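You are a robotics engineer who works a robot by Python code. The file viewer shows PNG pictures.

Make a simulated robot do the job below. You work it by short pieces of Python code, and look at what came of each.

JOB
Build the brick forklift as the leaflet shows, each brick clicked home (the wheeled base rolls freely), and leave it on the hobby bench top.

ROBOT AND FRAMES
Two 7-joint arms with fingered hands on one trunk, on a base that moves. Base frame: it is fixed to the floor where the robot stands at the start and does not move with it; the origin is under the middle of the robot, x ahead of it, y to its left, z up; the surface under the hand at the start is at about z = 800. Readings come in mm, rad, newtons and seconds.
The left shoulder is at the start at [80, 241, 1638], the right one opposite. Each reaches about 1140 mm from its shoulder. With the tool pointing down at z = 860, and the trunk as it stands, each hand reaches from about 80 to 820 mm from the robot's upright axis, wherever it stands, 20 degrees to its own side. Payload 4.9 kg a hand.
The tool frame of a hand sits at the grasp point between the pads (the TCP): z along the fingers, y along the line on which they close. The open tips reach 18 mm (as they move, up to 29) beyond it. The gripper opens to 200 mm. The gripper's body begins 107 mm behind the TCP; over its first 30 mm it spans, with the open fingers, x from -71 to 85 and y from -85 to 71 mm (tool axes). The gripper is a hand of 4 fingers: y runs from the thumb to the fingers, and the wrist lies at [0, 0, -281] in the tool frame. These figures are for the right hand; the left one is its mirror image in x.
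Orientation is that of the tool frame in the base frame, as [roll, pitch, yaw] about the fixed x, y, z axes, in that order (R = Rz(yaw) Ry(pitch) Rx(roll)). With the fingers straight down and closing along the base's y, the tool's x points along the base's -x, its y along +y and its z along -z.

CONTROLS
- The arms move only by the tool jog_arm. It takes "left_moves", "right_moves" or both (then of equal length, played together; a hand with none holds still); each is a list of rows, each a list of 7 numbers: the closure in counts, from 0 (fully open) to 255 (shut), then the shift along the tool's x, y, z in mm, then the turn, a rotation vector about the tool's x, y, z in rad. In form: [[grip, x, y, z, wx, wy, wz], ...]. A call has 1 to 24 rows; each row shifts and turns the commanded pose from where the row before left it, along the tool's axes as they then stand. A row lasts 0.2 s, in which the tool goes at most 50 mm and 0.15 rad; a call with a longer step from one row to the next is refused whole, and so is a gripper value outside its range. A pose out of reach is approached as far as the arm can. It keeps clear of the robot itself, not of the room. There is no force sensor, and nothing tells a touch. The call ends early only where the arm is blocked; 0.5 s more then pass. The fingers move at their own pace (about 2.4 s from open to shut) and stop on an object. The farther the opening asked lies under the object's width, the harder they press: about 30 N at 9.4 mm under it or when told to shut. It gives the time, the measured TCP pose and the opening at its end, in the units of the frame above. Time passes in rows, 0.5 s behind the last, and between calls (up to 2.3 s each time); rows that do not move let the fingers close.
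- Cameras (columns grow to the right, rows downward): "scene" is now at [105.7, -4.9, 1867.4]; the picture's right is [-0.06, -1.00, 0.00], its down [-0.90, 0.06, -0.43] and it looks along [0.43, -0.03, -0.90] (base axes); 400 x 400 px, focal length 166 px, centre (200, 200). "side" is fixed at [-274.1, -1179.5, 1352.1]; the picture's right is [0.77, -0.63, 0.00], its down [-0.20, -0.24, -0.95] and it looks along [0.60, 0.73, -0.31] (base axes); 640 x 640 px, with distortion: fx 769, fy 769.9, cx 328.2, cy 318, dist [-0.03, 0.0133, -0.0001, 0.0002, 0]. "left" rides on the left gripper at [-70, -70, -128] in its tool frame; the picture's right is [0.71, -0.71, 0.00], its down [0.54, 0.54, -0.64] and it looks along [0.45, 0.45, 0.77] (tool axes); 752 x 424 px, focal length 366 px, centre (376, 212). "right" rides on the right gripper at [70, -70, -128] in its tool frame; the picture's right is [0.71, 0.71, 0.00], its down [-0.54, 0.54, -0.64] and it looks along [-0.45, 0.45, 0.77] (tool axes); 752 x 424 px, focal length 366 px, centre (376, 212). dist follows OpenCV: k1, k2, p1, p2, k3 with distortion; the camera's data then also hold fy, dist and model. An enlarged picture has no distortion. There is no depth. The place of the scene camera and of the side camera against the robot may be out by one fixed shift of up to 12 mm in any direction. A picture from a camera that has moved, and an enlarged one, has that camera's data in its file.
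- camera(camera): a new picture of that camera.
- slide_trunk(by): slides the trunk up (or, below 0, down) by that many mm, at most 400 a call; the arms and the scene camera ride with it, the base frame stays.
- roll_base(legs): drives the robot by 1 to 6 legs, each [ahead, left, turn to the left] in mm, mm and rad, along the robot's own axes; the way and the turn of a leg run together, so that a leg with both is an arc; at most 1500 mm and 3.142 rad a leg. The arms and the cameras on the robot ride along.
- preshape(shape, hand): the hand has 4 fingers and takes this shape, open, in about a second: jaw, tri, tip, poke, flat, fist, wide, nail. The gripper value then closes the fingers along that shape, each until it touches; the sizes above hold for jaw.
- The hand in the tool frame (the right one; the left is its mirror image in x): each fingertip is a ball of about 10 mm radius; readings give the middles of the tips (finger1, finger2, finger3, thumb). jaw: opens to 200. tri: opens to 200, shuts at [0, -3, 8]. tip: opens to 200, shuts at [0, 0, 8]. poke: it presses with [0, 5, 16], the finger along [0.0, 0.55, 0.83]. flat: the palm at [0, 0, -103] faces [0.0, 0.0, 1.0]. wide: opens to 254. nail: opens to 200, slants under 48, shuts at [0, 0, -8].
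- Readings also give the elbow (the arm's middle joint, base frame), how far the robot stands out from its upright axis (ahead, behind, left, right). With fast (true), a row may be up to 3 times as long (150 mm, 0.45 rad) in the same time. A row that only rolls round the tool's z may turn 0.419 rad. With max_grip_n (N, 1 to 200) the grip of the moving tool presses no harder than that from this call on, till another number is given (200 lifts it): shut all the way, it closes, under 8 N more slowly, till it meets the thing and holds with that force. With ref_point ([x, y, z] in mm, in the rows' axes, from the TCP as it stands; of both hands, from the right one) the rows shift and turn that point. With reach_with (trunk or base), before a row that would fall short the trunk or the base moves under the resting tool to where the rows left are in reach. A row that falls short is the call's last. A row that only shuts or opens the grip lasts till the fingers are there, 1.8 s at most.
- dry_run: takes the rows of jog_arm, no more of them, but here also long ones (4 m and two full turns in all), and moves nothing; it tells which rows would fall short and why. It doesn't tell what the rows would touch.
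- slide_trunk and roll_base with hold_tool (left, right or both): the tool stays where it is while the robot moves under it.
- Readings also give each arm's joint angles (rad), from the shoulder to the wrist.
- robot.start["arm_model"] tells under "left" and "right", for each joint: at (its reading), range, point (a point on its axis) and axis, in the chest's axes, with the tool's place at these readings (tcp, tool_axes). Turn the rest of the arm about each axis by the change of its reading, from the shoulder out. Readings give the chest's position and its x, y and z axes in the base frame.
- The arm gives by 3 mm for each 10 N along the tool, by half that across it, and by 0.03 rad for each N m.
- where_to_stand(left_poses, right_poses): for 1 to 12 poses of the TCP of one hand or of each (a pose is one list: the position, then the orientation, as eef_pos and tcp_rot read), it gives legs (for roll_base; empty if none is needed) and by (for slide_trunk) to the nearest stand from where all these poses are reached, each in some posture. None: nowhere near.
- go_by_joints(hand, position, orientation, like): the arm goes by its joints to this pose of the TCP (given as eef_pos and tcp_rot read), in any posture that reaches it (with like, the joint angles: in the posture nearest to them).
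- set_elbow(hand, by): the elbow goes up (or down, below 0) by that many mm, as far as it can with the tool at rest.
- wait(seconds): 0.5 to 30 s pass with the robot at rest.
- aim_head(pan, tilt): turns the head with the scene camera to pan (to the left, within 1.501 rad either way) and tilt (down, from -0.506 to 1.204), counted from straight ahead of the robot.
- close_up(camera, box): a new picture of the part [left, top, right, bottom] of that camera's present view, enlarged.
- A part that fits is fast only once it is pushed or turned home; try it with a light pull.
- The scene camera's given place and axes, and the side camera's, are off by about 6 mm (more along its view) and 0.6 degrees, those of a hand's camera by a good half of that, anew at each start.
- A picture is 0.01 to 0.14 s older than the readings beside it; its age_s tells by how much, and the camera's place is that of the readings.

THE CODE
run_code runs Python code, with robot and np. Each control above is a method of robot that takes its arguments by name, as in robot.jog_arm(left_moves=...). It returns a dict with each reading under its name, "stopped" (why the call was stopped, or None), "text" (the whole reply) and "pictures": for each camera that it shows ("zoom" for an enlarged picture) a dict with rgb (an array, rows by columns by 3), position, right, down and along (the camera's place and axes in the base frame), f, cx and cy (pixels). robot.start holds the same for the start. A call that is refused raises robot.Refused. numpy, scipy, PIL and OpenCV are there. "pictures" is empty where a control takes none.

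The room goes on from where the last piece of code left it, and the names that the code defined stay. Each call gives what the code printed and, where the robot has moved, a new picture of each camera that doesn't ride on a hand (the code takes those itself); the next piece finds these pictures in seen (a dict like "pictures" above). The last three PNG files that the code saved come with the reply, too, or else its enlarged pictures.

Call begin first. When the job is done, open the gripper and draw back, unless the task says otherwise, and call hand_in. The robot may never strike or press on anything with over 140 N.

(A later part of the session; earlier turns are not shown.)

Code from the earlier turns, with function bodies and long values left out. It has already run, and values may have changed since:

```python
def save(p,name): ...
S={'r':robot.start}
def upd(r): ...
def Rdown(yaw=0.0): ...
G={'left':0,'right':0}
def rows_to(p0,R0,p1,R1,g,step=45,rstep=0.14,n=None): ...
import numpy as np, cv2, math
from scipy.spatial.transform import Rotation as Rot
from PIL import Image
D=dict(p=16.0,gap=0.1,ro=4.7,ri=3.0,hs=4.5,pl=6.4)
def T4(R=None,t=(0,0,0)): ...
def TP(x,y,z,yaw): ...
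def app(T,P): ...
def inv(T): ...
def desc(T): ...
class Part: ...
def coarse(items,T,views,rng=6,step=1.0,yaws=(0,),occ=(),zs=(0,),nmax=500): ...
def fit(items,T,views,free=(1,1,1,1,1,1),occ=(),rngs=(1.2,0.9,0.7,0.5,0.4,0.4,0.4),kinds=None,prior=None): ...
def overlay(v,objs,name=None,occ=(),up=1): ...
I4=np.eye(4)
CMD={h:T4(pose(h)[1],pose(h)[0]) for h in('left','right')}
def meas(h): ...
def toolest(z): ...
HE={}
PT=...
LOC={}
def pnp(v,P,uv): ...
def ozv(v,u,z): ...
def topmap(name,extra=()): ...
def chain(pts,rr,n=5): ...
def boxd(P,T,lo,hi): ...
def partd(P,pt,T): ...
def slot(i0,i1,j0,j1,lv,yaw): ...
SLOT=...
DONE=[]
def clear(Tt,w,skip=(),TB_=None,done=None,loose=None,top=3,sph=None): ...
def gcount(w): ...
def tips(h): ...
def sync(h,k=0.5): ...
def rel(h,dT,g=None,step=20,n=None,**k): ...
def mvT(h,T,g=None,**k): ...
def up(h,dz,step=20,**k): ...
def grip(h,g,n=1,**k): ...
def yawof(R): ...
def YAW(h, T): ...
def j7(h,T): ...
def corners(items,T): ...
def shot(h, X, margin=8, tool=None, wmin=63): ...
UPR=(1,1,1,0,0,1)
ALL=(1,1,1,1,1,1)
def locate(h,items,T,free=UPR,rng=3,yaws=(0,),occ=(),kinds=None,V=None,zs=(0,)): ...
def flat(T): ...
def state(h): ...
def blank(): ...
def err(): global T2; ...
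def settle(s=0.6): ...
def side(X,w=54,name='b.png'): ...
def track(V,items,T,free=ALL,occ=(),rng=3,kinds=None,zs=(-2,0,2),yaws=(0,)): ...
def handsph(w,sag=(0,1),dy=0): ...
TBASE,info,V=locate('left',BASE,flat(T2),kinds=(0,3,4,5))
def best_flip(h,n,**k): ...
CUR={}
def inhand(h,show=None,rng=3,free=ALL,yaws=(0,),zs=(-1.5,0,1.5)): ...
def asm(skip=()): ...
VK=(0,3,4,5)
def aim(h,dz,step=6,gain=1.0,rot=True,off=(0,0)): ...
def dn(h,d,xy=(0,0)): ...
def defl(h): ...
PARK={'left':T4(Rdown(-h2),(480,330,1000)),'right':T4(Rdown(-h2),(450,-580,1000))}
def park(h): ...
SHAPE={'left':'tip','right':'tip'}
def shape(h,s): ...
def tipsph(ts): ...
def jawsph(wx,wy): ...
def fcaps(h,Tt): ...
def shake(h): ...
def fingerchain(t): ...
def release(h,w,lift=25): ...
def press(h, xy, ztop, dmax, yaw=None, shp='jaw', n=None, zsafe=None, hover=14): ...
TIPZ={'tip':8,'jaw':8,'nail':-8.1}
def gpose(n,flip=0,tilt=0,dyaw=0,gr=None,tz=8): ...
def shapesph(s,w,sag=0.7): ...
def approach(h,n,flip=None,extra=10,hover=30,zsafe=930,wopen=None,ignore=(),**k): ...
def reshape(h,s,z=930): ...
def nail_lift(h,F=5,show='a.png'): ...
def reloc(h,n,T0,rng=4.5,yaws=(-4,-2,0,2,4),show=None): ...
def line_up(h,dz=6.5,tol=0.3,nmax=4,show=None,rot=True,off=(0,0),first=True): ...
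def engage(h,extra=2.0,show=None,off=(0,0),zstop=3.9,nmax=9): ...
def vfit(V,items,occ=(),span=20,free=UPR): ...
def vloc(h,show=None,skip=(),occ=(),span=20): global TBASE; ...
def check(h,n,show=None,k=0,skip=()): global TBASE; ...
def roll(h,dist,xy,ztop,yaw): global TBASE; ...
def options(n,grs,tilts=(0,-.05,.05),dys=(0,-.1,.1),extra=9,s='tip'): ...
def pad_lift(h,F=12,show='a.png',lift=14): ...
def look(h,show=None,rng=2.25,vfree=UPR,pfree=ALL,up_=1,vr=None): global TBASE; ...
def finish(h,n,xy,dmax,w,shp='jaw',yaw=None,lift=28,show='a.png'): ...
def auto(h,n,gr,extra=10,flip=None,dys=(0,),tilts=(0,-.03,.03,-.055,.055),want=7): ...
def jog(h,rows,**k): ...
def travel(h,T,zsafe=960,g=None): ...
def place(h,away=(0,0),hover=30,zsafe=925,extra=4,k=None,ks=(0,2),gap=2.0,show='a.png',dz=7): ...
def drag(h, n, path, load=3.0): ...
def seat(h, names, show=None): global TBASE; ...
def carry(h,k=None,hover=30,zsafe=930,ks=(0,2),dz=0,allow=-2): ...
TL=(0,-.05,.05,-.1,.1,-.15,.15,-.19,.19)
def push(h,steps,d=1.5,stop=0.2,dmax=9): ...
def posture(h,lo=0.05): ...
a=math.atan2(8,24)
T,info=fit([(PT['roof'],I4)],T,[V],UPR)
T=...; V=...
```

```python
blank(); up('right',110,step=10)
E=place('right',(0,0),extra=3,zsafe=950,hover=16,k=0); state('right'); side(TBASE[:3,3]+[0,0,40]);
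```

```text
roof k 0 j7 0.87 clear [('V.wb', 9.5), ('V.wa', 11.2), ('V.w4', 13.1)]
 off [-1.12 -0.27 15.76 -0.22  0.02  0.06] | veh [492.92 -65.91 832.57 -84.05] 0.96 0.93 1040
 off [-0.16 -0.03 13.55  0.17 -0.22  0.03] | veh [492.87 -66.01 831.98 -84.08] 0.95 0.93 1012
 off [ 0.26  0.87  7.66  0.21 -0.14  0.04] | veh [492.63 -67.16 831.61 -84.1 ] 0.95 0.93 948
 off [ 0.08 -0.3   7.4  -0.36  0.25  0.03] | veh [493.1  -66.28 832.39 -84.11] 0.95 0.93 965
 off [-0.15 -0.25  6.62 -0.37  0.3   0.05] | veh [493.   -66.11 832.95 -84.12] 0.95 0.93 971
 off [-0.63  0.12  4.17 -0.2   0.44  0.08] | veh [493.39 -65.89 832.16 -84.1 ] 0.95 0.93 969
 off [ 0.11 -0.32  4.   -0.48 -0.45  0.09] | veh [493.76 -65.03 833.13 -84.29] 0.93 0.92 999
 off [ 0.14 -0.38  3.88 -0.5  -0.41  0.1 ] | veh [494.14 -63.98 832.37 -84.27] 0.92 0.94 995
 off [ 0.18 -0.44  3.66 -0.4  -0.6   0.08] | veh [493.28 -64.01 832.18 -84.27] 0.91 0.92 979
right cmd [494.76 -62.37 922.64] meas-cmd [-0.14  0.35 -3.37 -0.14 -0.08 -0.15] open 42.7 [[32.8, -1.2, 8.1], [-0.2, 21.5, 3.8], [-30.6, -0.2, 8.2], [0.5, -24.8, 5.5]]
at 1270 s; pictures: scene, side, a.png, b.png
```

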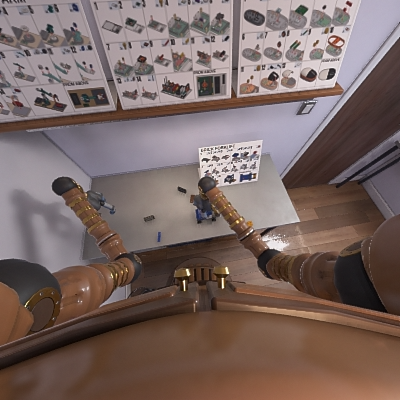

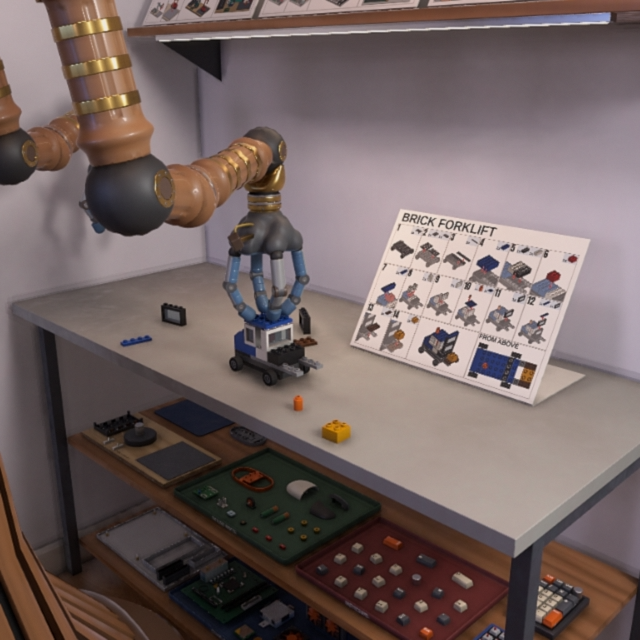

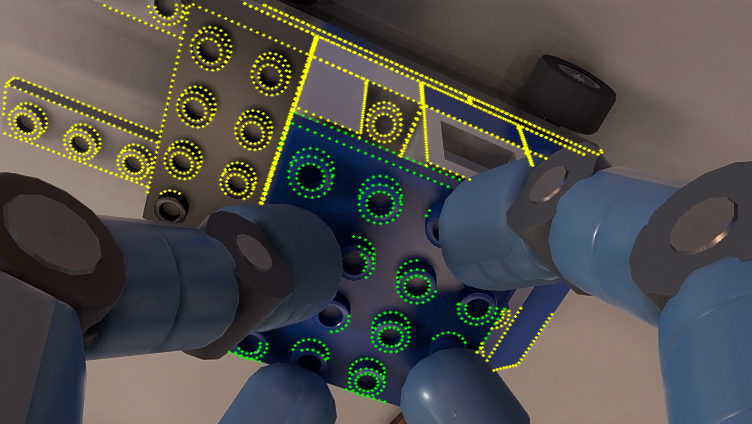

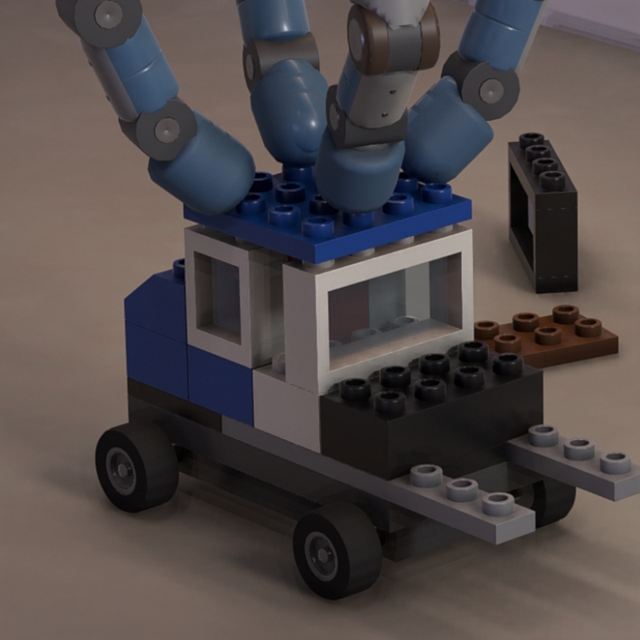

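```python
blank(); E=push('right',7,2.0,stop=0.0,dmax=12); state('right'); look('right','a.png'); side(TBASE[:3,3]+[0,0,40]);
```

```text
off [ 0.15 -0.39  3.55 -0.43 -0.58  0.1 ] | veh [493.68 -65.32 832.33 -84.29] 0.92 0.93 973
 off [ 0.08 -0.29  2.64 -0.79 -1.41  0.11] | veh [493.76 -64.53 832.62 -84.27] 0.92 0.92 1001
 off [ 0.17 -0.44  1.31 -0.66 -1.12  0.1 ] | veh [494.58 -64.44 832.64 -84.32] 0.91 0.93 985
 off [ 0.11 -0.38  0.56 -0.44 -0.29  0.07] | veh [493.25 -64.43 831.37 -84.22] 0.88 0.92 961
 off [ 0.15 -0.35  0.45 -0.32 -0.2   0.08] | veh [493.13 -64.03 831.9  -84.26] 0.9 0.92 965
 off [ 0.06 -0.36  0.44 -0.36 -0.26  0.07] | veh [493.17 -64.34 831.97 -84.21] 0.9 0.92 969
 off [ 0.08 -0.36  0.51 -0.36 -0.29  0.05] | veh [493.54 -64.44 832.48 -84.21] 0.89 0.92 992
 defl 13.1
right cmd [494.72 -62.37 908.64] meas-cmd [ -0.05  -0.32 -13.06   0.2   -0.31  -0.2 ] open 44.5 [[34.3, -0.2, 7.3], [-0.2, 21.5, 3.8], [-31.0, 1.7, 7.1], [-0.4, -23.9, 4.9]]
 off [ 0.1  -0.37  0.47 -0.38 -0.3   0.05] | veh [493.53 -64.44 832.51 -84.21] 0.9 0.93 990
at 1279 s; pictures: scene, side, a.png, b.png
```

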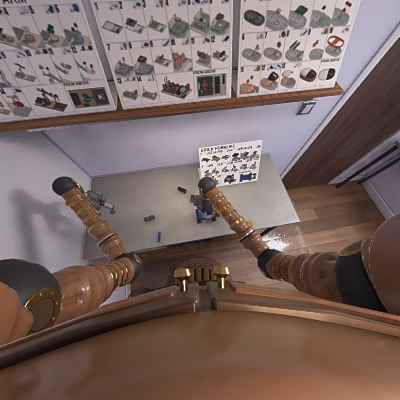

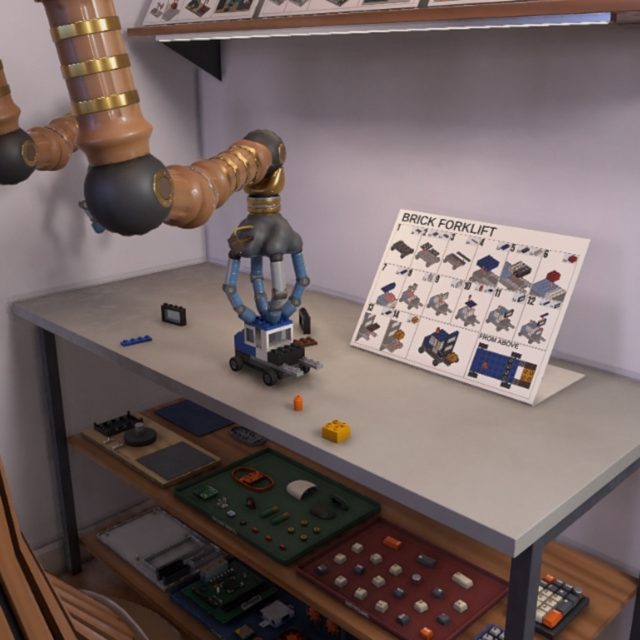

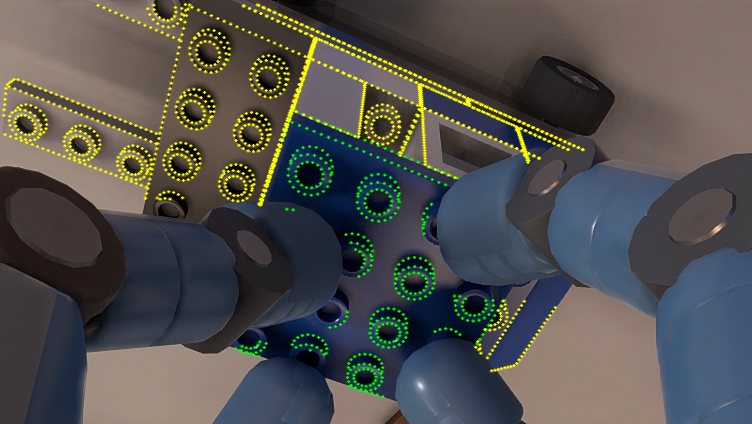

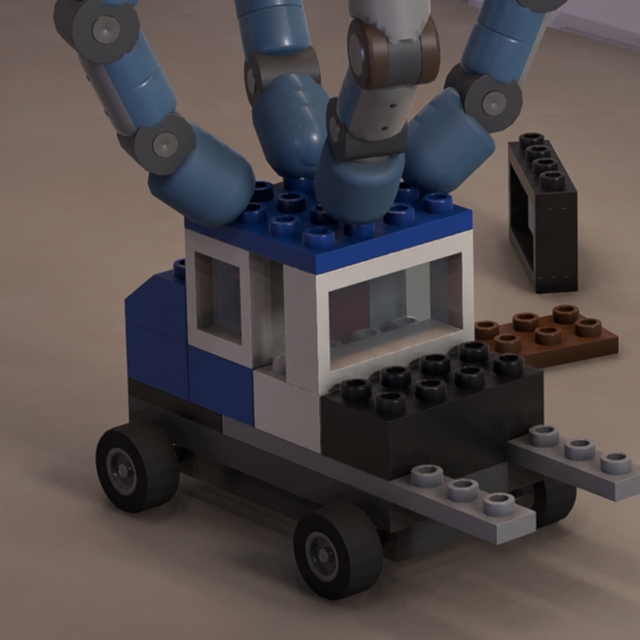

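```python
blank()
def let_go(h,w,lift=30):
    d=defl(h)
    if d>3: up(h,d-1.5,step=3); settle()
    up(h,max(0,defl(h))+0.6,step=1); settle(); grip(h,gcount(w),2); settle(); up(h,lift,step=8); settle()
let_go('right',76); grip('right',gcount(130),2); settle(); DONE.append('roof'); seat('right',['roof','w4','wb'],'a.png')
options('orange',[('x',(0,0,15.5))],s='jaw',tilts=(0,),dys=(0,.4,.8))
```

```text
seat [('roof', -0.1, 0.02, 0.95), ('w4', -0.03, 0.22, 0.96), ('wb', 'hidden')] | veh [492.1  -52.74 832.99  -0.08  -0.01 -84.16] 0.94
orange jaw ('x', (0, 0, 15.5)) (29.2, 'V.g1', 0, 0) best [(29.2, 'V.g1', 0, 0), (16.7, 'V.g1', 0, 0.8)]
at 1288 s; pictures: scene, side, a.png
```

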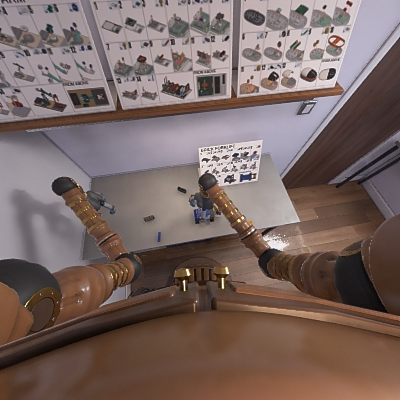

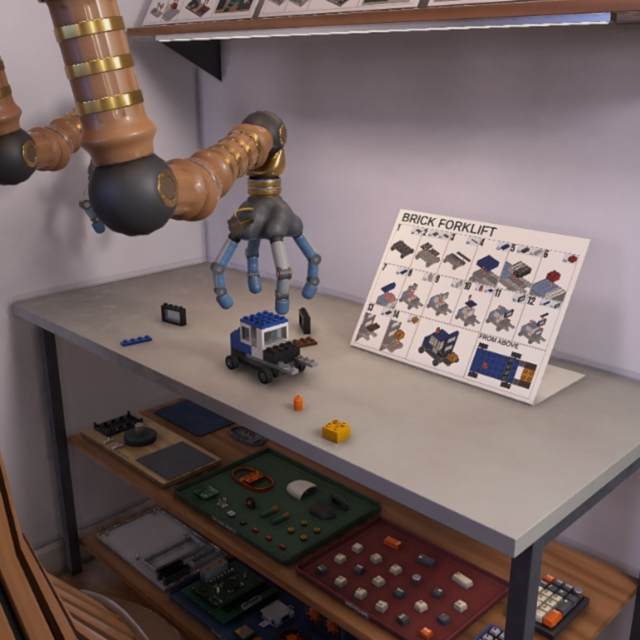

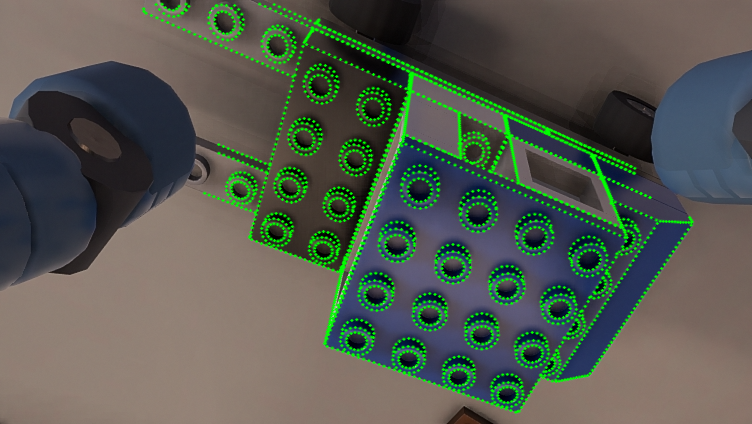

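```python
blank(); reshape('right','tip',985)
LOC['orange']=TP(436.2,-230.6,800,np.radians(6))
V=approach('right','orange',flip=0,gr=('y',(0,0,16.3)),zsafe=985,extra=12)
overlay(V,[([(PT['orange'],I4)],V.tool@CUR['right']['H'])],'b.png')
grip('right',255,3,max_grip_n=6); settle(1); state('right'); V,T=inhand('right',free=(1,1,1,1,1,0))
up('right',12,step=3); settle(1); V,T=inhand('right','a.png',free=(1,1,1,1,1,0)); state('right')
```

```text
orange flip 0 j7 1.65 clear [('table', 9.3), ('V.g1', 31.4), ('V.g2', 47.2)]
 seen [ 436.07 -229.65  799.49    0.      0.      6.  ] {'n': 93, 'inl': 0.95, 'rms': 0.59}
 err [-0.88  0.47 -0.09 -0.04  0.04  0.01] {'n': 102, 'inl': 0.66, 'rms': 0.92}
right cmd [ 436.38 -231.06  822.93] meas-cmd [ 0.63  0.52 -0.07  0.03 -0.05 -0.36] open 11.9 [[115.6, -0.1, 4.8], [0.2, 16.1, 7.7], [-122.6, 0.3, 5.1], [0.1, -15.1, 7.3]]
 in hand [-1.44  1.57  0.02 -0.37  0.67  0.  ] world [ 437.15 -227.77  799.      0.33    0.64    6.06] {'n': 73, 'inl': 0.79, 'rms': 0.87}
 in hand [-1.05  1.27 -0.56 -0.14  0.37  0.01] world [ 437.99 -228.83  811.43    0.15    0.34    6.08] {'n': 76, 'inl': 0.78, 'rms': 0.83}
right cmd [ 436.38 -231.06  834.93] meas-cmd [-1.5   0.71 -0.77  0.03 -0.05 -0.25] open 11.9 [[115.6, -0.1, 4.8], [0.2, 16.1, 7.7], [-122.6, 0.3, 5.1], [0.1, -15.1, 7.3]]
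at 1304 s; pictures: scene, side, b.png, a.png
```

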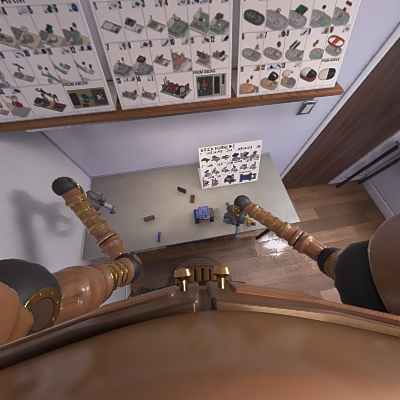

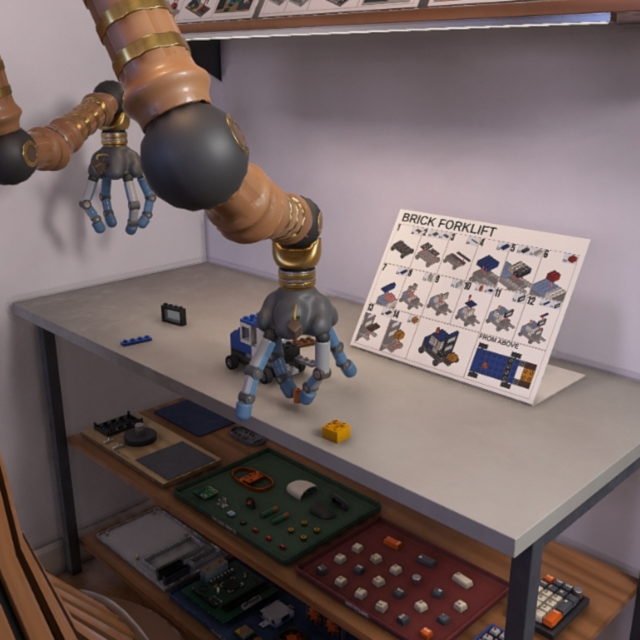

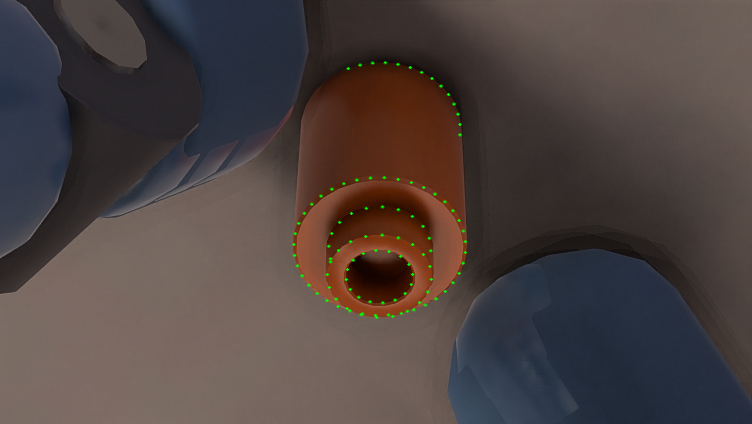

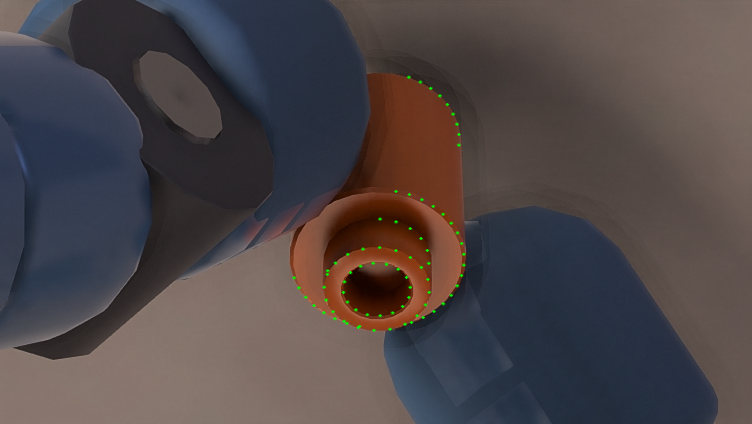

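```python
c=CUR['right']; V=shot('right',corners([(PT['orange'],I4)],meas('right')@c['H'])); V.caps=[(q,r_-2.0) for q,r_ in V.caps]
g0=D['gap']; best=None
for gap in(0.24,0.32,0.4,0.48,0.56):
    D['gap']=gap; p=Part(1,1,3,'round'); D['gap']=g0
    T,info=track(V,[(p,I4)],V.tool@c['H'],(1,1,1,1,1,0),rng=1.5,zs=(-2,-1,0,1)); print(gap,desc(inv(V.tool)@T@c['Gp']),info)
    if best is None or info['rms']<best[0]: best=(info['rms'],p,T)
PT['orange']=best[1]; overlay(V,[([(best[1],I4)],best[2])],'a.png'); c['H']=inv(V.tool)@best[2]
```

```text
0.24 [-0.78  1.03 -1.01 -0.47  0.2   0.01] {'n': 89, 'inl': 0.74, 'rms': 0.84}
0.32 [-0.8   0.97 -1.1  -0.38  0.38  0.01] {'n': 90, 'inl': 0.74, 'rms': 0.87}
0.4 [-0.42  0.59 -1.83 -0.45  0.38  0.01] {'n': 91, 'inl': 0.78, 'rms': 0.9}
0.48 [ 0.03  0.15 -2.69 -0.53  0.35  0.  ] {'n': 89, 'inl': 0.76, 'rms': 0.88}
0.56 [ 0.11  0.11 -2.77 -0.9   0.56  0.  ] {'n': 88, 'inl': 0.77, 'rms': 0.82}
at 1304 s; pictures: a.png
```

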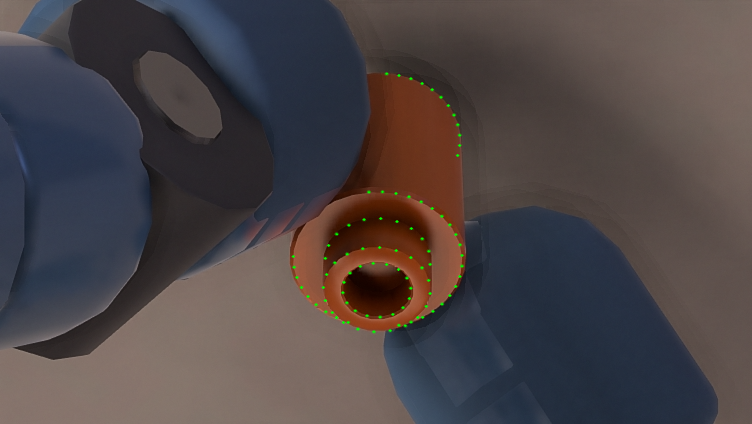

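```python
blank()
D['gap']=0.4; PT['orange']=Part(1,1,3,'round'); D['gap']=g0
T,info=track(V,[(PT['orange'],I4)],V.tool@c['H'],(1,1,1,1,1,0),rng=1.5,zs=(-2,-1,0,1)); H=inv(V.tool)@T
o=HE['right'][:3,3]; ctr=app(H,[0,0,19]); u=(ctr-o)/np.linalg.norm(ctr-o); s=(0.5-ctr[1])/u[1]; c['range']=np.linalg.norm(ctr-o)+s; print(s,ctr+s*u)
def look(h,show=None,rng=2.25,vfree=UPR,pfree=ALL,up_=1,vr=None):
    global TBASE
    c=CUR[h]; n=c['n']; it=[(PT[n],I4)]; Tm=meas(h)
    V=shot(h,corners(it,Tm@c['H']),margin=4); tool=V.tool
    if PT[n].kind=='round' and pfree==ALL: pfree=(1,1,1,1,1,0)
    T,i1=track(V,it,tool@c['H'],pfree,rng=rng,zs=(-1,0,1))
    if 'range' in c:
        d=app(T,[0,0,19])-V.C[:3,3]; T=T4(None,d*(c['range']/np.linalg.norm(d)-1))@T; i1['inl']+=0.15
    c['H']=inv(tool)@T
    ctr=app(TBASE,c['slot'][:3,3]); X=corners(asm(),TBASE); X=ctr+np.clip(X-ctr,[-70,-70,-45],[70,70,45])
    V2=shot(h,np.vstack([X,corners(it,TBASE@c['slot'])]),margin=0,tool=tool)
    Tb,i2=track(V2,asm(),flat(TBASE),vfree,occ=[(PT[n],T)],rng=vr or max(rng,3),zs=(-1.5,0,1.5),kinds=VK)
    TBASE=Tb; c['tool']=tool; c['T']=T; c['q']=(round(i1['inl'],2),i2['inl'],i2['n'])
    Ev=T4(Tb[:3,:3].T@T[:3,:3]@c['slot'][:3,:3].T,app(inv(Tb),T[:3,3])-c['slot'][:3,3]); c['E']=Ev
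    print(' off',desc(Ev),'| veh',desc(Tb)[[0,1,2,5] if vfree==UPR else slice(None)],*c['q'])
    if show: overlay(V2,[(it,T),(asm(),Tb)],show,up=up_)
    assert i1['inl']>0.7 and i2['inl']>0.72, 'poor fit'
    return Ev
up('right',60,step=12)
carry('right',k=1,zsafe=975,hover=18,dz=3); E=line_up('right',6.5,show='a.png',tol=0.35)
side(app(TBASE,[-24,-8,75]),w=27);
```

```text
-0.36822737958656343 [-0.25  0.5   3.23]
orange k 1 j7 1.19 clear [('V.roof', 3.3), ('V.wb', 12.8), ('V.wa', 23.6)]
 off [-1.85  0.89 18.37  0.23  0.3   0.2 ] | veh [492.97 -52.19 832.85 -84.16] 0.95 0.94 1527
 off [ 1.52 -0.11  7.22  0.18 -2.08 -0.29] | veh [492.84 -51.73 832.28 -84.22] 0.94 0.93 1444
 off [ 0.33  0.19  6.93 -0.13 -0.02  0.25] | veh [492.03 -51.67 832.2  -84.18] 0.96 0.93 1414
at 1312 s; pictures: scene, side, a.png, b.png
```

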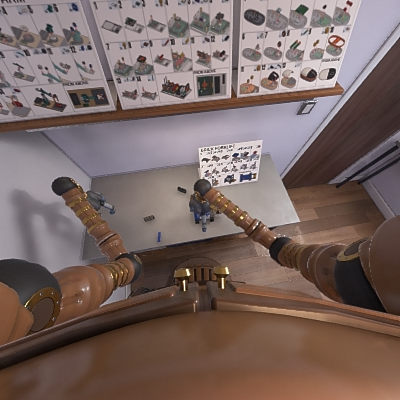

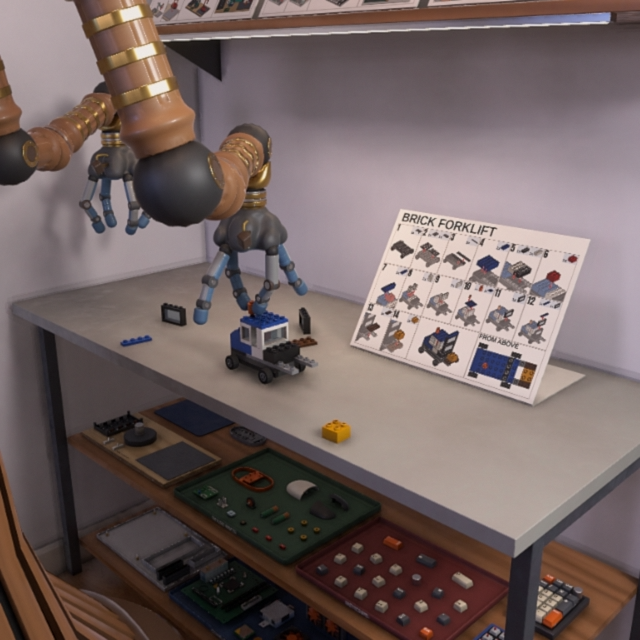

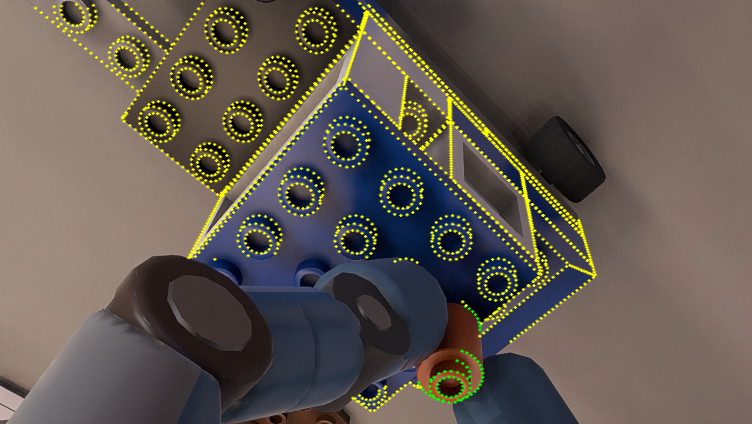

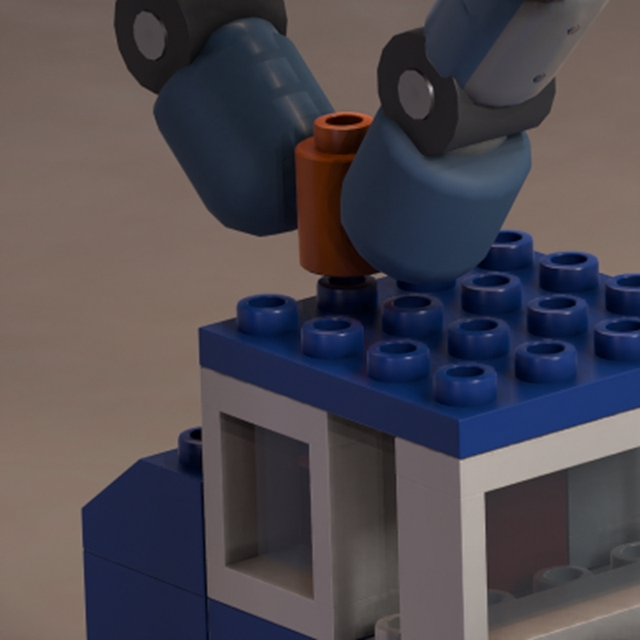

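```python
blank(); E=engage('right',0,zstop=3.7,nmax=5); E=push('right',3,1.2,stop=1.6,dmax=3); state('right')
side(app(TBASE,[-24,-8,75]),w=27);
```

```text
off [ 0.17  0.35  5.24 -0.23  1.3   0.26] | veh [492.1  -52.   832.38 -84.17] 0.94 0.92 1433
 off [-0.37  0.14  3.4  -0.23  1.27  0.23] | veh [492.92 -53.43 831.42 -84.17] 0.9 0.92 1421
 off [-0.43  0.18  3.03 -0.59  1.46  0.23] | veh [492.96 -53.42 831.43 -84.18] 0.94 0.92 1433
 off [-0.5   0.22  2.79 -0.65  1.74  0.24] | veh [492.03 -53.04 832.02 -84.22] 0.92 0.92 1427
 off [-0.63  0.47  1.97 -1.1   1.91  0.21] | veh [492.48 -54.42 832.2  -84.2 ] 0.92 0.91 1420
 defl 3.2
right cmd [480.57 -30.58 923.95] meas-cmd [-0.82 -3.06 -3.2   0.16 -0.07 -0.15] open 12.4 [[115.6, -0.1, 4.8], [0.2, 16.1, 7.7], [-122.6, 0.3, 5.1], [-0.3, -15.3, 8.0]]
at 1318 s; pictures: scene, side, a.png, b.png
```

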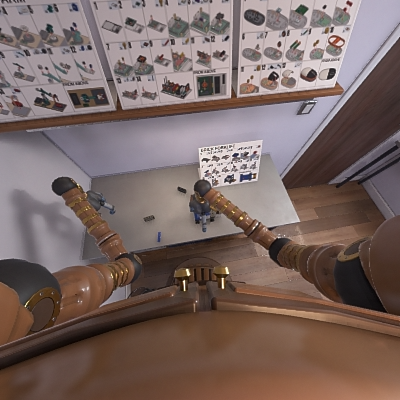

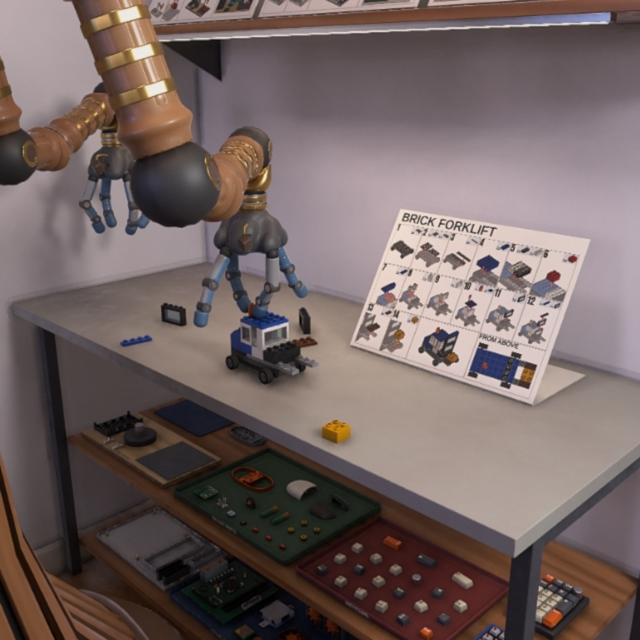

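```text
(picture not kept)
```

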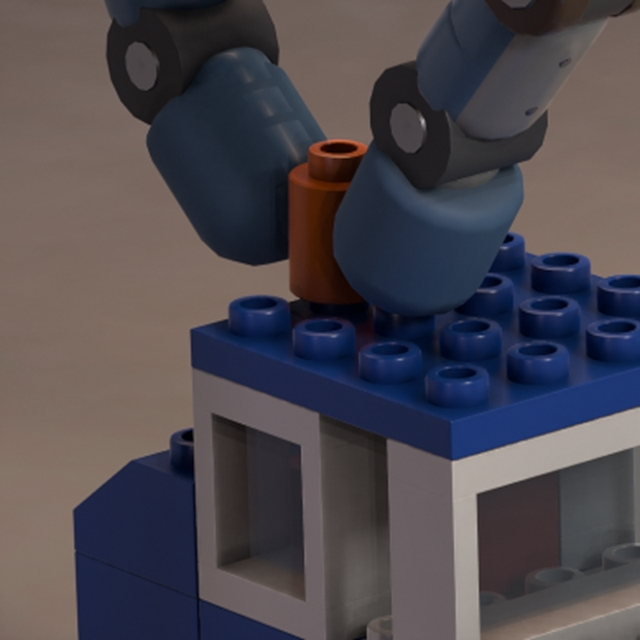

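```python
blank(); let_go('right',46,25); side(app(TBASE,[-24,-8,75]),w=27,name='a.png')
press('right',(-24,-8),70.4+23.4+2-7,5,shp='jaw',n='orange',hover=20)
grip('right',gcount(110),2); settle(); DONE.append('orange'); seat('right',['orange','roof'])
side(app(TBASE,[-24,-8,75]),w=27);
```

```text
press aim [ 0.96 -1.03 17.09] {'n': 1165, 'inl': 0.9, 'rms': 0.45}
 sank 3.5 defl 1.5 [-0.2  -0.09 -2.09 -0.15 -0.15  0.01]
 defl 4.6
 seat [('orange', 0.08, 0.08, 0.7), ('roof', -0.07, -0.0, 0.95)] | veh [492.58 -53.08 831.88   0.     0.11 -84.56] 0.91
at 1344 s; pictures: scene, side, a.png, b.png
```

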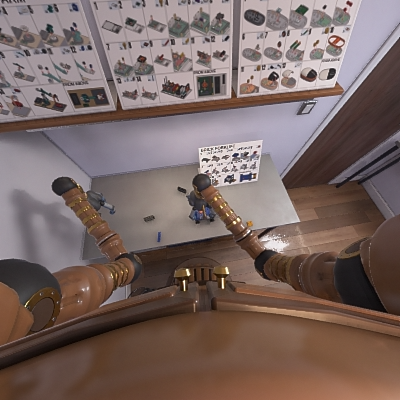

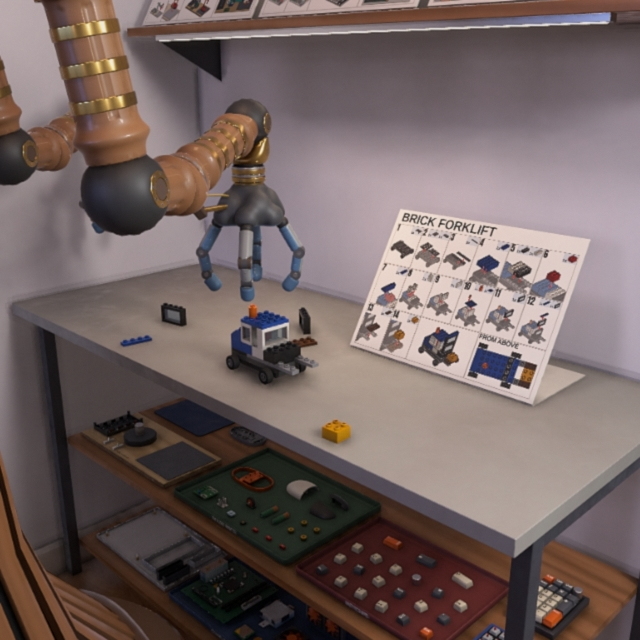

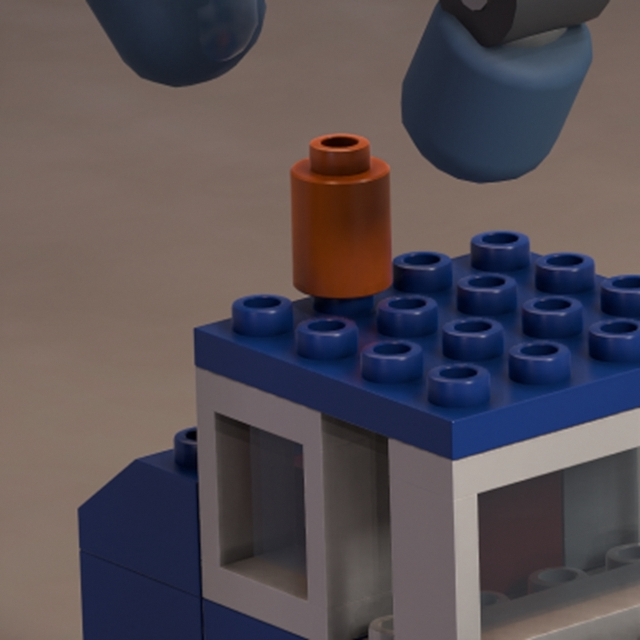

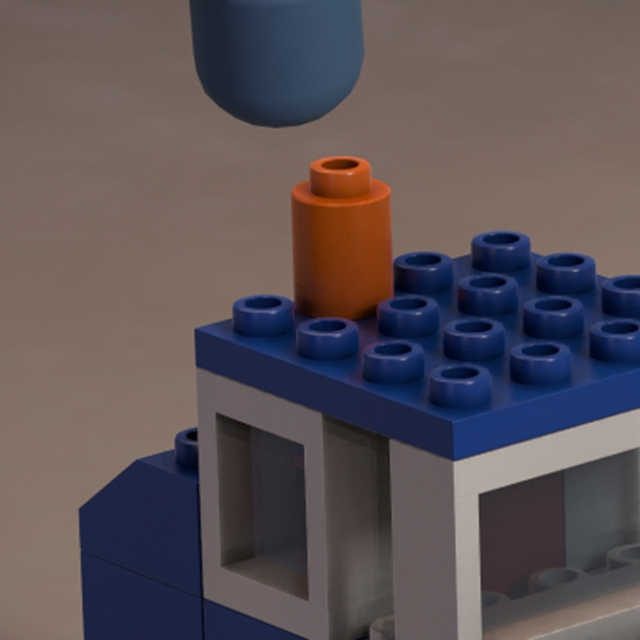

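```python
blank(); park('right')
travel('left',T4(Rdown(0.88),(480,260,960)),980)
r=upd(robot.preshape(shape='poke',hand='left')); SHAPE['left']='poke'; G['left']=0; settle(); print(tips('left').tolist())
ims=[side(meas('left')[:3,3]+[0,0,50],w=64,name=None)['rgb']]
for g in(128,255):
    grip('left',g,3); settle(); print(g,tips('left').tolist(),S['r']['left_opening'])
ims.append(side(meas('left')[:3,3]+[0,0,50],w=64,name=None)['rgb'])
Image.fromarray(np.hstack(ims)).save('a.png')
```

```text
[[-33.8, 0.0, -39.4], [-0.6, 34.4, -39.2], [33.8, 0.2, -39.3], [0.8, -0.1, 8.0]]
128 [[-33.8, 0.0, -39.4], [-0.6, 34.4, -39.2], [33.8, 0.2, -39.3], [0.8, -0.1, 8.0]] 0.2
255 [[-33.8, 0.0, -39.4], [-0.6, 34.4, -39.2], [33.8, 0.2, -39.3], [0.8, -0.1, 8.0]] 0.2
at 1363 s; pictures: scene, side, a.png
```

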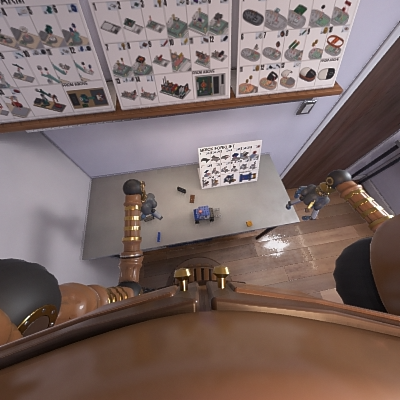

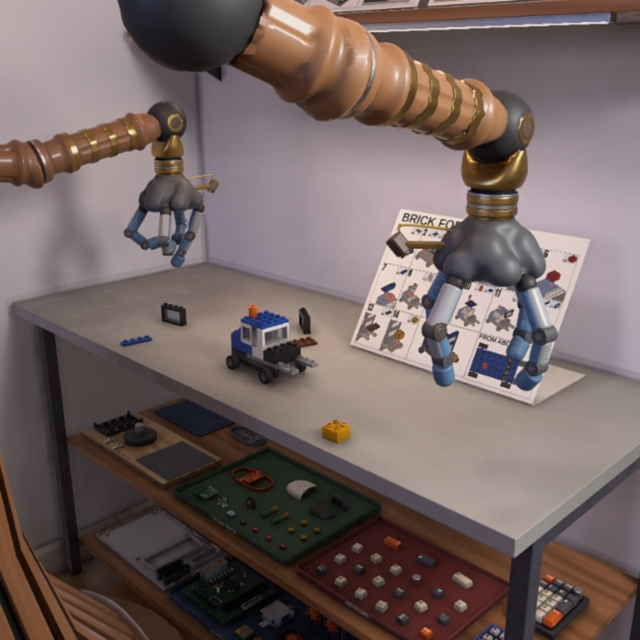

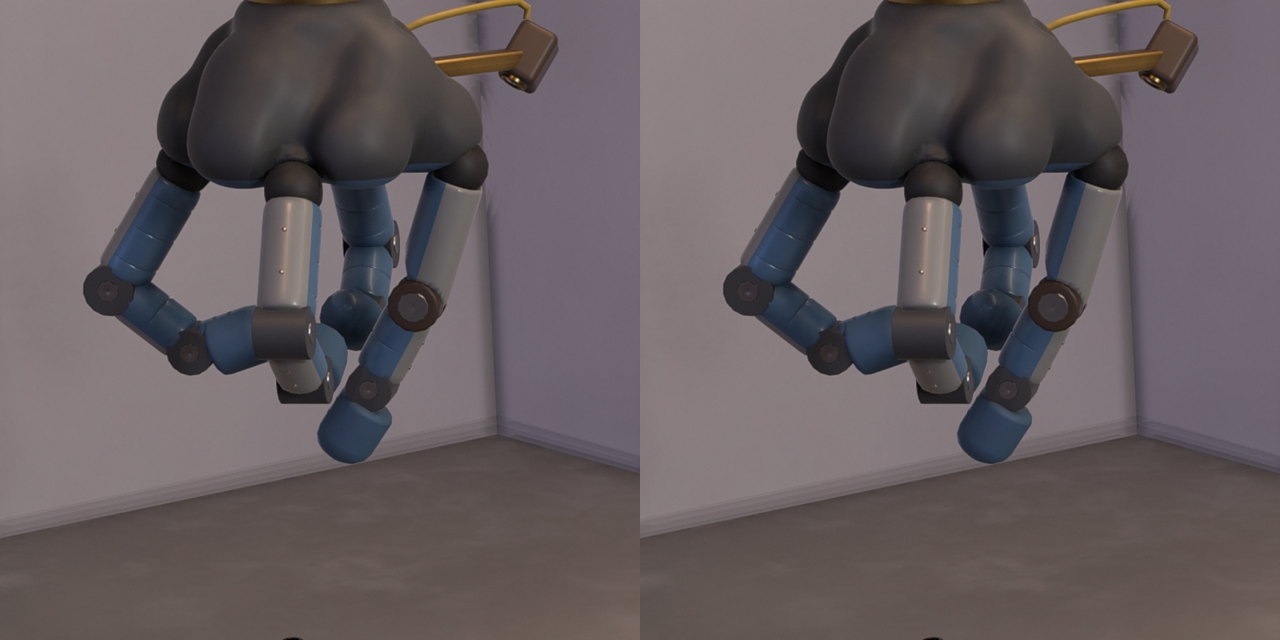

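```python
blank()
def place_clear(n,gr,s,tilt,dyaw,done,k=None,dz=0,top=2,drop=0):
    # tool yaw about -84 deg (thumb to the robot); positive tilt lifts the rear side finger
    out=[]
    Rv=Rdown(dyaw)@Rot.from_euler('y',tilt).as_matrix()
    ctr=app(SLOT[n],gr)+[0,0,dz]; Tt=flat(TBASE)@T4(Rv,ctr-TIPZ[s]*Rv[:,2])
    return Tt
done=list(DONE)
for n,gr,w,s in[('k1',(0,0,33),63.5-5,'tip'),('k2',(0,0,31),58.5,'tip')]:
    for t in(0,0.06,0.12):
        Tt=place_clear(n,gr,s,t,0,done); print(n,t,clear(Tt,w,(n,),done=done,top=2))
    done.append(n)
done.append('p14')
for t in(0.2,0.3,0.36,0.42):
    for dy in(0,0.2,0.32,0.41):
        Tt=place_clear('brown',(0,0,19.6),'tip',t,dy,done); print('brown',t,dy,clear(Tt,40,('brown',),done=done,top=3,sph=handsph(40,sag=(0,0.7,1.35))))
done.append('brown')
for t in(0.3,0.38,0.45,0.5):
    for dy in(0,0.15):
        Tt=place_clear('yellow',(0,0,15.5),'tip',t,dy,done); print('yellow',t,dy,clear(Tt,28,('yellow',),done=done,top=3,sph=handsph(28,sag=(0,0.7,1.35))))
```

```text
k1 0 [('V.orange', 6.1), ('V.slope', 15.2)]
k1 0.06 [('V.orange', 7.4), ('V.w4', 15.4)]
k1 0.12 [('V.orange', 8.9), ('V.w4', 15.4)]
k2 0 [('V.k1', 18.8), ('V.orange', 25.2)]
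k2 0.06 [('V.k1', 18.8), ('V.roof', 25.3)]
k2 0.12 [('V.k1', 18.8), ('V.roof', 25.3)]
brown 0.2 0 [('V.roof', -14.2), ('V.orange', -11.9), ('V.red', -7.9)]
brown 0.2 0.2 [('V.wb', -18.5), ('V.roof', -14.2), ('V.red', -3.9)]
brown 0.2 0.32 [('V.roof', -12.4), ('V.wb', -10.8), ('V.p14', -1.3)]
brown 0.2 0.41 [('V.roof', -5.7), ('V.wb', -2.9), ('V.p14', -2.8)]
brown 0.3 0 [('V.roof', -13.5), ('V.orange', -11.4), ('V.p14', -1.9)]
brown 0.3 0.2 [('V.wb', -15.8), ('V.roof', -13.5), ('V.orange', -3.4)]
brown 0.3 0.32 [('V.roof', -12.0), ('V.wb', -9.9), ('V.p14', -3.7)]
brown 0.3 0.41 [('V.p14', -5.5), ('V.roof', -3.9), ('V.wb', -1.3)]
brown 0.36 0 [('V.roof', -14.9), ('V.orange', -11.5), ('V.p14', -3.0)]
brown 0.36 0.2 [('V.roof', -14.9), ('V.wb', -12.8), ('V.p14', -4.7)]
brown 0.36 0.32 [('V.roof', -10.5), ('V.wb', -8.1), ('V.p14', -5.0)]
brown 0.36 0.41 [('V.p14', -6.2), ('V.roof', -2.5), ('V.k2', -2.3)]
brown 0.42 0 [('V.orange', -10.2), ('V.roof', -9.1), ('V.p14', -3.5)]
brown 0.42 0.2 [('V.roof', -13.3), ('V.wb', -6.9), ('V.p14', -5.9)]
brown 0.42 0.32 [('V.roof', -8.6), ('V.p14', -5.7), ('V.wb', -4.6)]
brown 0.42 0.41 [('V.p14', -7.2), ('V.k2', -3.1), ('table', -1.9)]
yellow 0.3 0 [('V.roof', -14.8), ('V.orange', -11.4), ('V.p14', -0.2)]
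yellow 0.3 0.15 [('V.roof', -14.8), ('V.wb', -12.4), ('V.orange', -9.4)]
yellow 0.38 0 [('V.orange', -11.2), ('V.roof', -11.1), ('V.p14', -1.6)]
yellow 0.38 0.15 [('V.roof', -11.1), ('V.orange', -9.3), ('V.wb', -7.1)]
yellow 0.45 0 [('V.orange', -7.1), ('V.roof', -6.5), ('table', -2.8)]
yellow 0.45 0.15 [('V.roof', -6.8), ('V.orange', -6.1), ('V.p14', -3.8)]
yellow 0.5 0 [('table', -8.0), ('V.p14', -2.8), ('V.orange', -2.1)]
yellow 0.5 0.15 [('table', -8.0), ('V.p14', -4.9), ('V.roof', -2.1)]
at 1363 s; pictures: a.png
```

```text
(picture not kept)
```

```python
blank()
def pokesph():
    P=[];R=[];K=[]
    a,b=chain([(0,0,8),(0,-16,-16),(0,-36,-52),(0,-57,-107)],[10,13,13,14]);P+=a;R+=b;K+=[0]*len(a)
    for u in[(1,0),(-1,0),(0,1)]:
        a,b=chain([(34*u[0],34*u[1],-39),(60*u[0],60*u[1],-36),(91*u[0],91*u[1],-62),(57*u[0],57*u[1],-107)],[12.8,12,13,14]);P+=a;R+=b;K+=[1]*len(a)
    for x,y in[(0,0),(40,0),(-40,0),(0,40),(0,-40)]: P.append((x,y,-135));R.append(35);K.append(2)
    return np.array(P,float),np.array(R,float),np.array(K)
def holdpose(az=190,lean=42,xy=(-48,-44.5),z=6.0):
    a=np.radians(az); t=np.radians(lean); d=np.array([np.cos(a),np.sin(a),0]); ez=np.array([0,0,1.])
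    zt=-(d*np.sin(t)+ez*np.cos(t)); yt=d*np.cos(t)-ez*np.sin(t); R=np.c_[np.cross(yt,zt),yt,zt]
    return T4(R,np.array([xy[0],xy[1],z])-8*zt)
HP=holdpose(); Th=flat(TBASE)@HP
print(clear(Th,0,sph=pokesph(),top=5),j7('left',Th),desc(Th))
up('left',50); up('right',40)
r=upd(robot.slide_trunk(by=-70)); settle()
for h in CMD: CMD[h]=meas(h)
C=CMD['left']; T1=T4(None,(0,40,70))@Th
print(robot.dry_run(left_moves=rows_to(C[:3,3],C[:3,:3],T1[:3,3],T1[:3,:3],255,45,0.14)+rows_to(T1[:3,3],T1[:3,:3],Th[:3,3],Th[:3,:3],255,45,0.14))['text'])
```

```text
[('wheel', -0.5), ('V.slope', 0.5), ('V.bl2', 1.2), ('V.p34', 2.7), ('base', 4.1)] 2.4350320475574776 [ 442.34   -4.43  843.82 -138.     -0.   -164.59]
every row is in reach
left fingertips at the last pose, as now bent (base frame): [[469.0, 29.0, 873.0], [430.0, 44.0, 850.0], [404.0, 11.0, 873.0], [445.0, -11.0, 838.0]]
at 1367 s; pictures: scene, side, a.png
```

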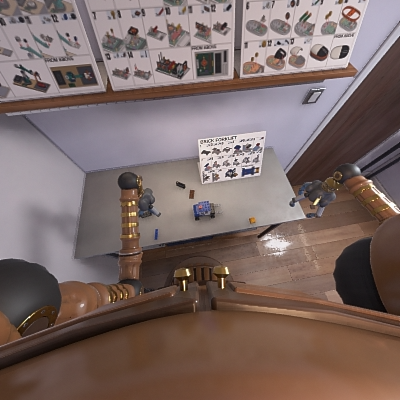

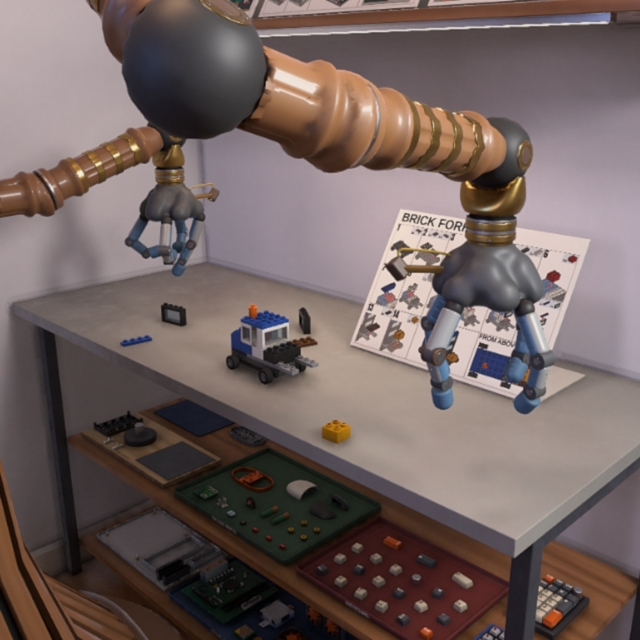

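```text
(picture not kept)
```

```python
import os
import inspect
print({k:desc(v).round(1).tolist() for k,v in SLOT.items()})
print({k:desc(v).round(1).tolist() for k,v in LOC.items() if k not in DONE})
print(PARK,G,SHAPE,TIPZ,TL)
```

```text
{'p34': [-40.0, 0.0, 0.0, 0.0, 0.0, 90.0], 'p24': [32.0, 0.0, 0.0, 0.0, 0.0, 0.0], 'g1': [48.0, -24.0, 0.0, 0.0, 0.0, 0.0], 'g2': [48.0, 24.0, 0.0, 0.0, 0.0, 0.0], 'bl1': [-16.0, 0.0, 6.4, 0.0, 0.0, 90.0], 'bl2': [-48.0, 0.0, 6.4, 0.0, 0.0, 90.0], 'white': [16.0, 0.0, 6.4, 0.0, 0.0, 90.0], 'black': [48.0, 0.0, 6.4, 0.0, 0.0, 90.0], 'red': [-16.0, 0.0, 25.6, 0.0, 0.0, 0.0], 'slope': [-48.0, 0.0, 25.6, 0.0, 0.0, 0.0], 'wa': [-16.0, 24.0, 25.6, 0.0, 0.0, 0.0], 'wb': [-16.0, -24.0, 25.6, 0.0, 0.0, 0.0], 'w4': [24.0, 0.0, 25.6, 0.0, 0.0, 90.0], 'roof': [0.0, 0.0, 64.0, 0.0, 0.0, 0.0], 'orange': [-24.0, -8.0, 70.4, 0.0, 0.0, 0.0], 'k1': [56.0, 0.0, 25.6, 0.0, 0.0, 90.0], 'k2': [56.0, 0.0, 64.0, 0.0, 0.0, 90.0], 'p14': [56.0, 0.0, 102.4, 0.0, 0.0, 90.0], 'brown': [96.0, 0.0, 6.4, 0.0, 0.0, 90.0], 'yellow': [96.0, 0.0, 12.8, 0.0, 0.0, 0.0]}
{'brown': [627.0, 18.4, 800.0, 0.0, 0.0, -7.8], 'k1': [692.5, 90.2, 800.0, 0.0, 0.0, 61.6], 'k2': [492.1, 308.0, 800.0, 0.0, 0.0, -74.6], 'p14': [368.7, 240.5, 800.0, 0.0, 0.0, 178.1], 'yellow': [420.3, -350.1, 800.0, 0.0, 0.0, 100.2]}
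{'left': array([[  -0.,    1.,    0.,  480.],
       [   1.,    0.,    0.,  520.],
       [   0.,    0.,   -1., 1000.],
       [   0.,    0.,    0.,    1.]]), 'right': array([[  -0.,    1.,    0.,  450.],
       [   1.,    0.,    0., -600.],
       [   0.,    0.,   -1., 1000.],
       [   0.,    0.,    0.,    1.]])} {'left': 255, 'right': 115} {'left': 'poke', 'right': 'jaw'} {'tip': 8, 'jaw': 8, 'nail': -8.1} (0, -0.05, 0.05, -0.1, 0.1, -0.15, 0.15, -0.19, 0.19)
at 1367 s; pictures: none, as the robot has not moved
```

```python
print(os.listdir('pics')[:20], len(os.listdir('pics')))
r=robot.camera(camera='scene'); save(r['pictures']['scene'],'a.png')
side([520,0,850],w=150,name='b.png')
print(S['r']['text'])
```

```text
['213_right.png', '1115_zoom.png', '669_zoom.json', '1844_zoom.png', '011_zoom.png', '1131_zoom.json', '1369_zoom.json', '106_zoom.png', '2050_zoom.png', '1147_zoom.png', '001_scene.png', '408_zoom.png', '1429_zoom.json', '786_zoom.png', '1566_zoom.png', '404_zoom.png', '482_zoom.json', '2122_zoom.png', '252_zoom.png', '705_zoom.png'] 1982
time: 1367.0
left_eef_pos: [478.7, 260.0, 940.8]
left_tcp_rot: [-3.141, 0.001, -2.26]
left_opening: 0.2
left_shape: poke
left_fingertips: [[-33.8, 0.0, -39.4], [-0.6, 34.4, -39.2], [33.8, 0.2, -39.3], [0.8, -0.1, 8.0]]
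left_joint angles: [-0.288, -0.11, 0.314, 2.025, 0.038, -1.916, 2.443]
left_elbow: [74.1, 257.6, 1119.4]
right_eef_pos: [446.9, -603.4, 969.5]
right_tcp_rot: [-3.141, 0.004, 1.573]
right_opening: 110.2
right_shape: jaw
right_fingertips: [[65.1, 0.0, 7.9], [0.3, 63.4, 8.6], [-65.3, -0.1, 8.0], [-0.7, -65.4, 8.5]]
right_joint angles: [1.772, 1.079, -1.901, 1.798, 1.004, -1.398, 0.161]
right_elbow: [40.9, -629.3, 1347.3]
trunk travel left (down, up): [-586.0, 254.0]
robot x, y, heading: [-0.1, 0.1, -0.001]
stands out: [607.0, 300.0, 351.0, 713.0]
chest position: [3.1, -2.8, 1567.6]
chest axes: [[1.0, 0.0, -0.0021], [0.0, 1.0, 0.0018], [0.0021, -0.0018, 1.0]]
head pan, tilt: [-0.065, 1.124]
at 1367 s; pictures: a.png, b.png
```

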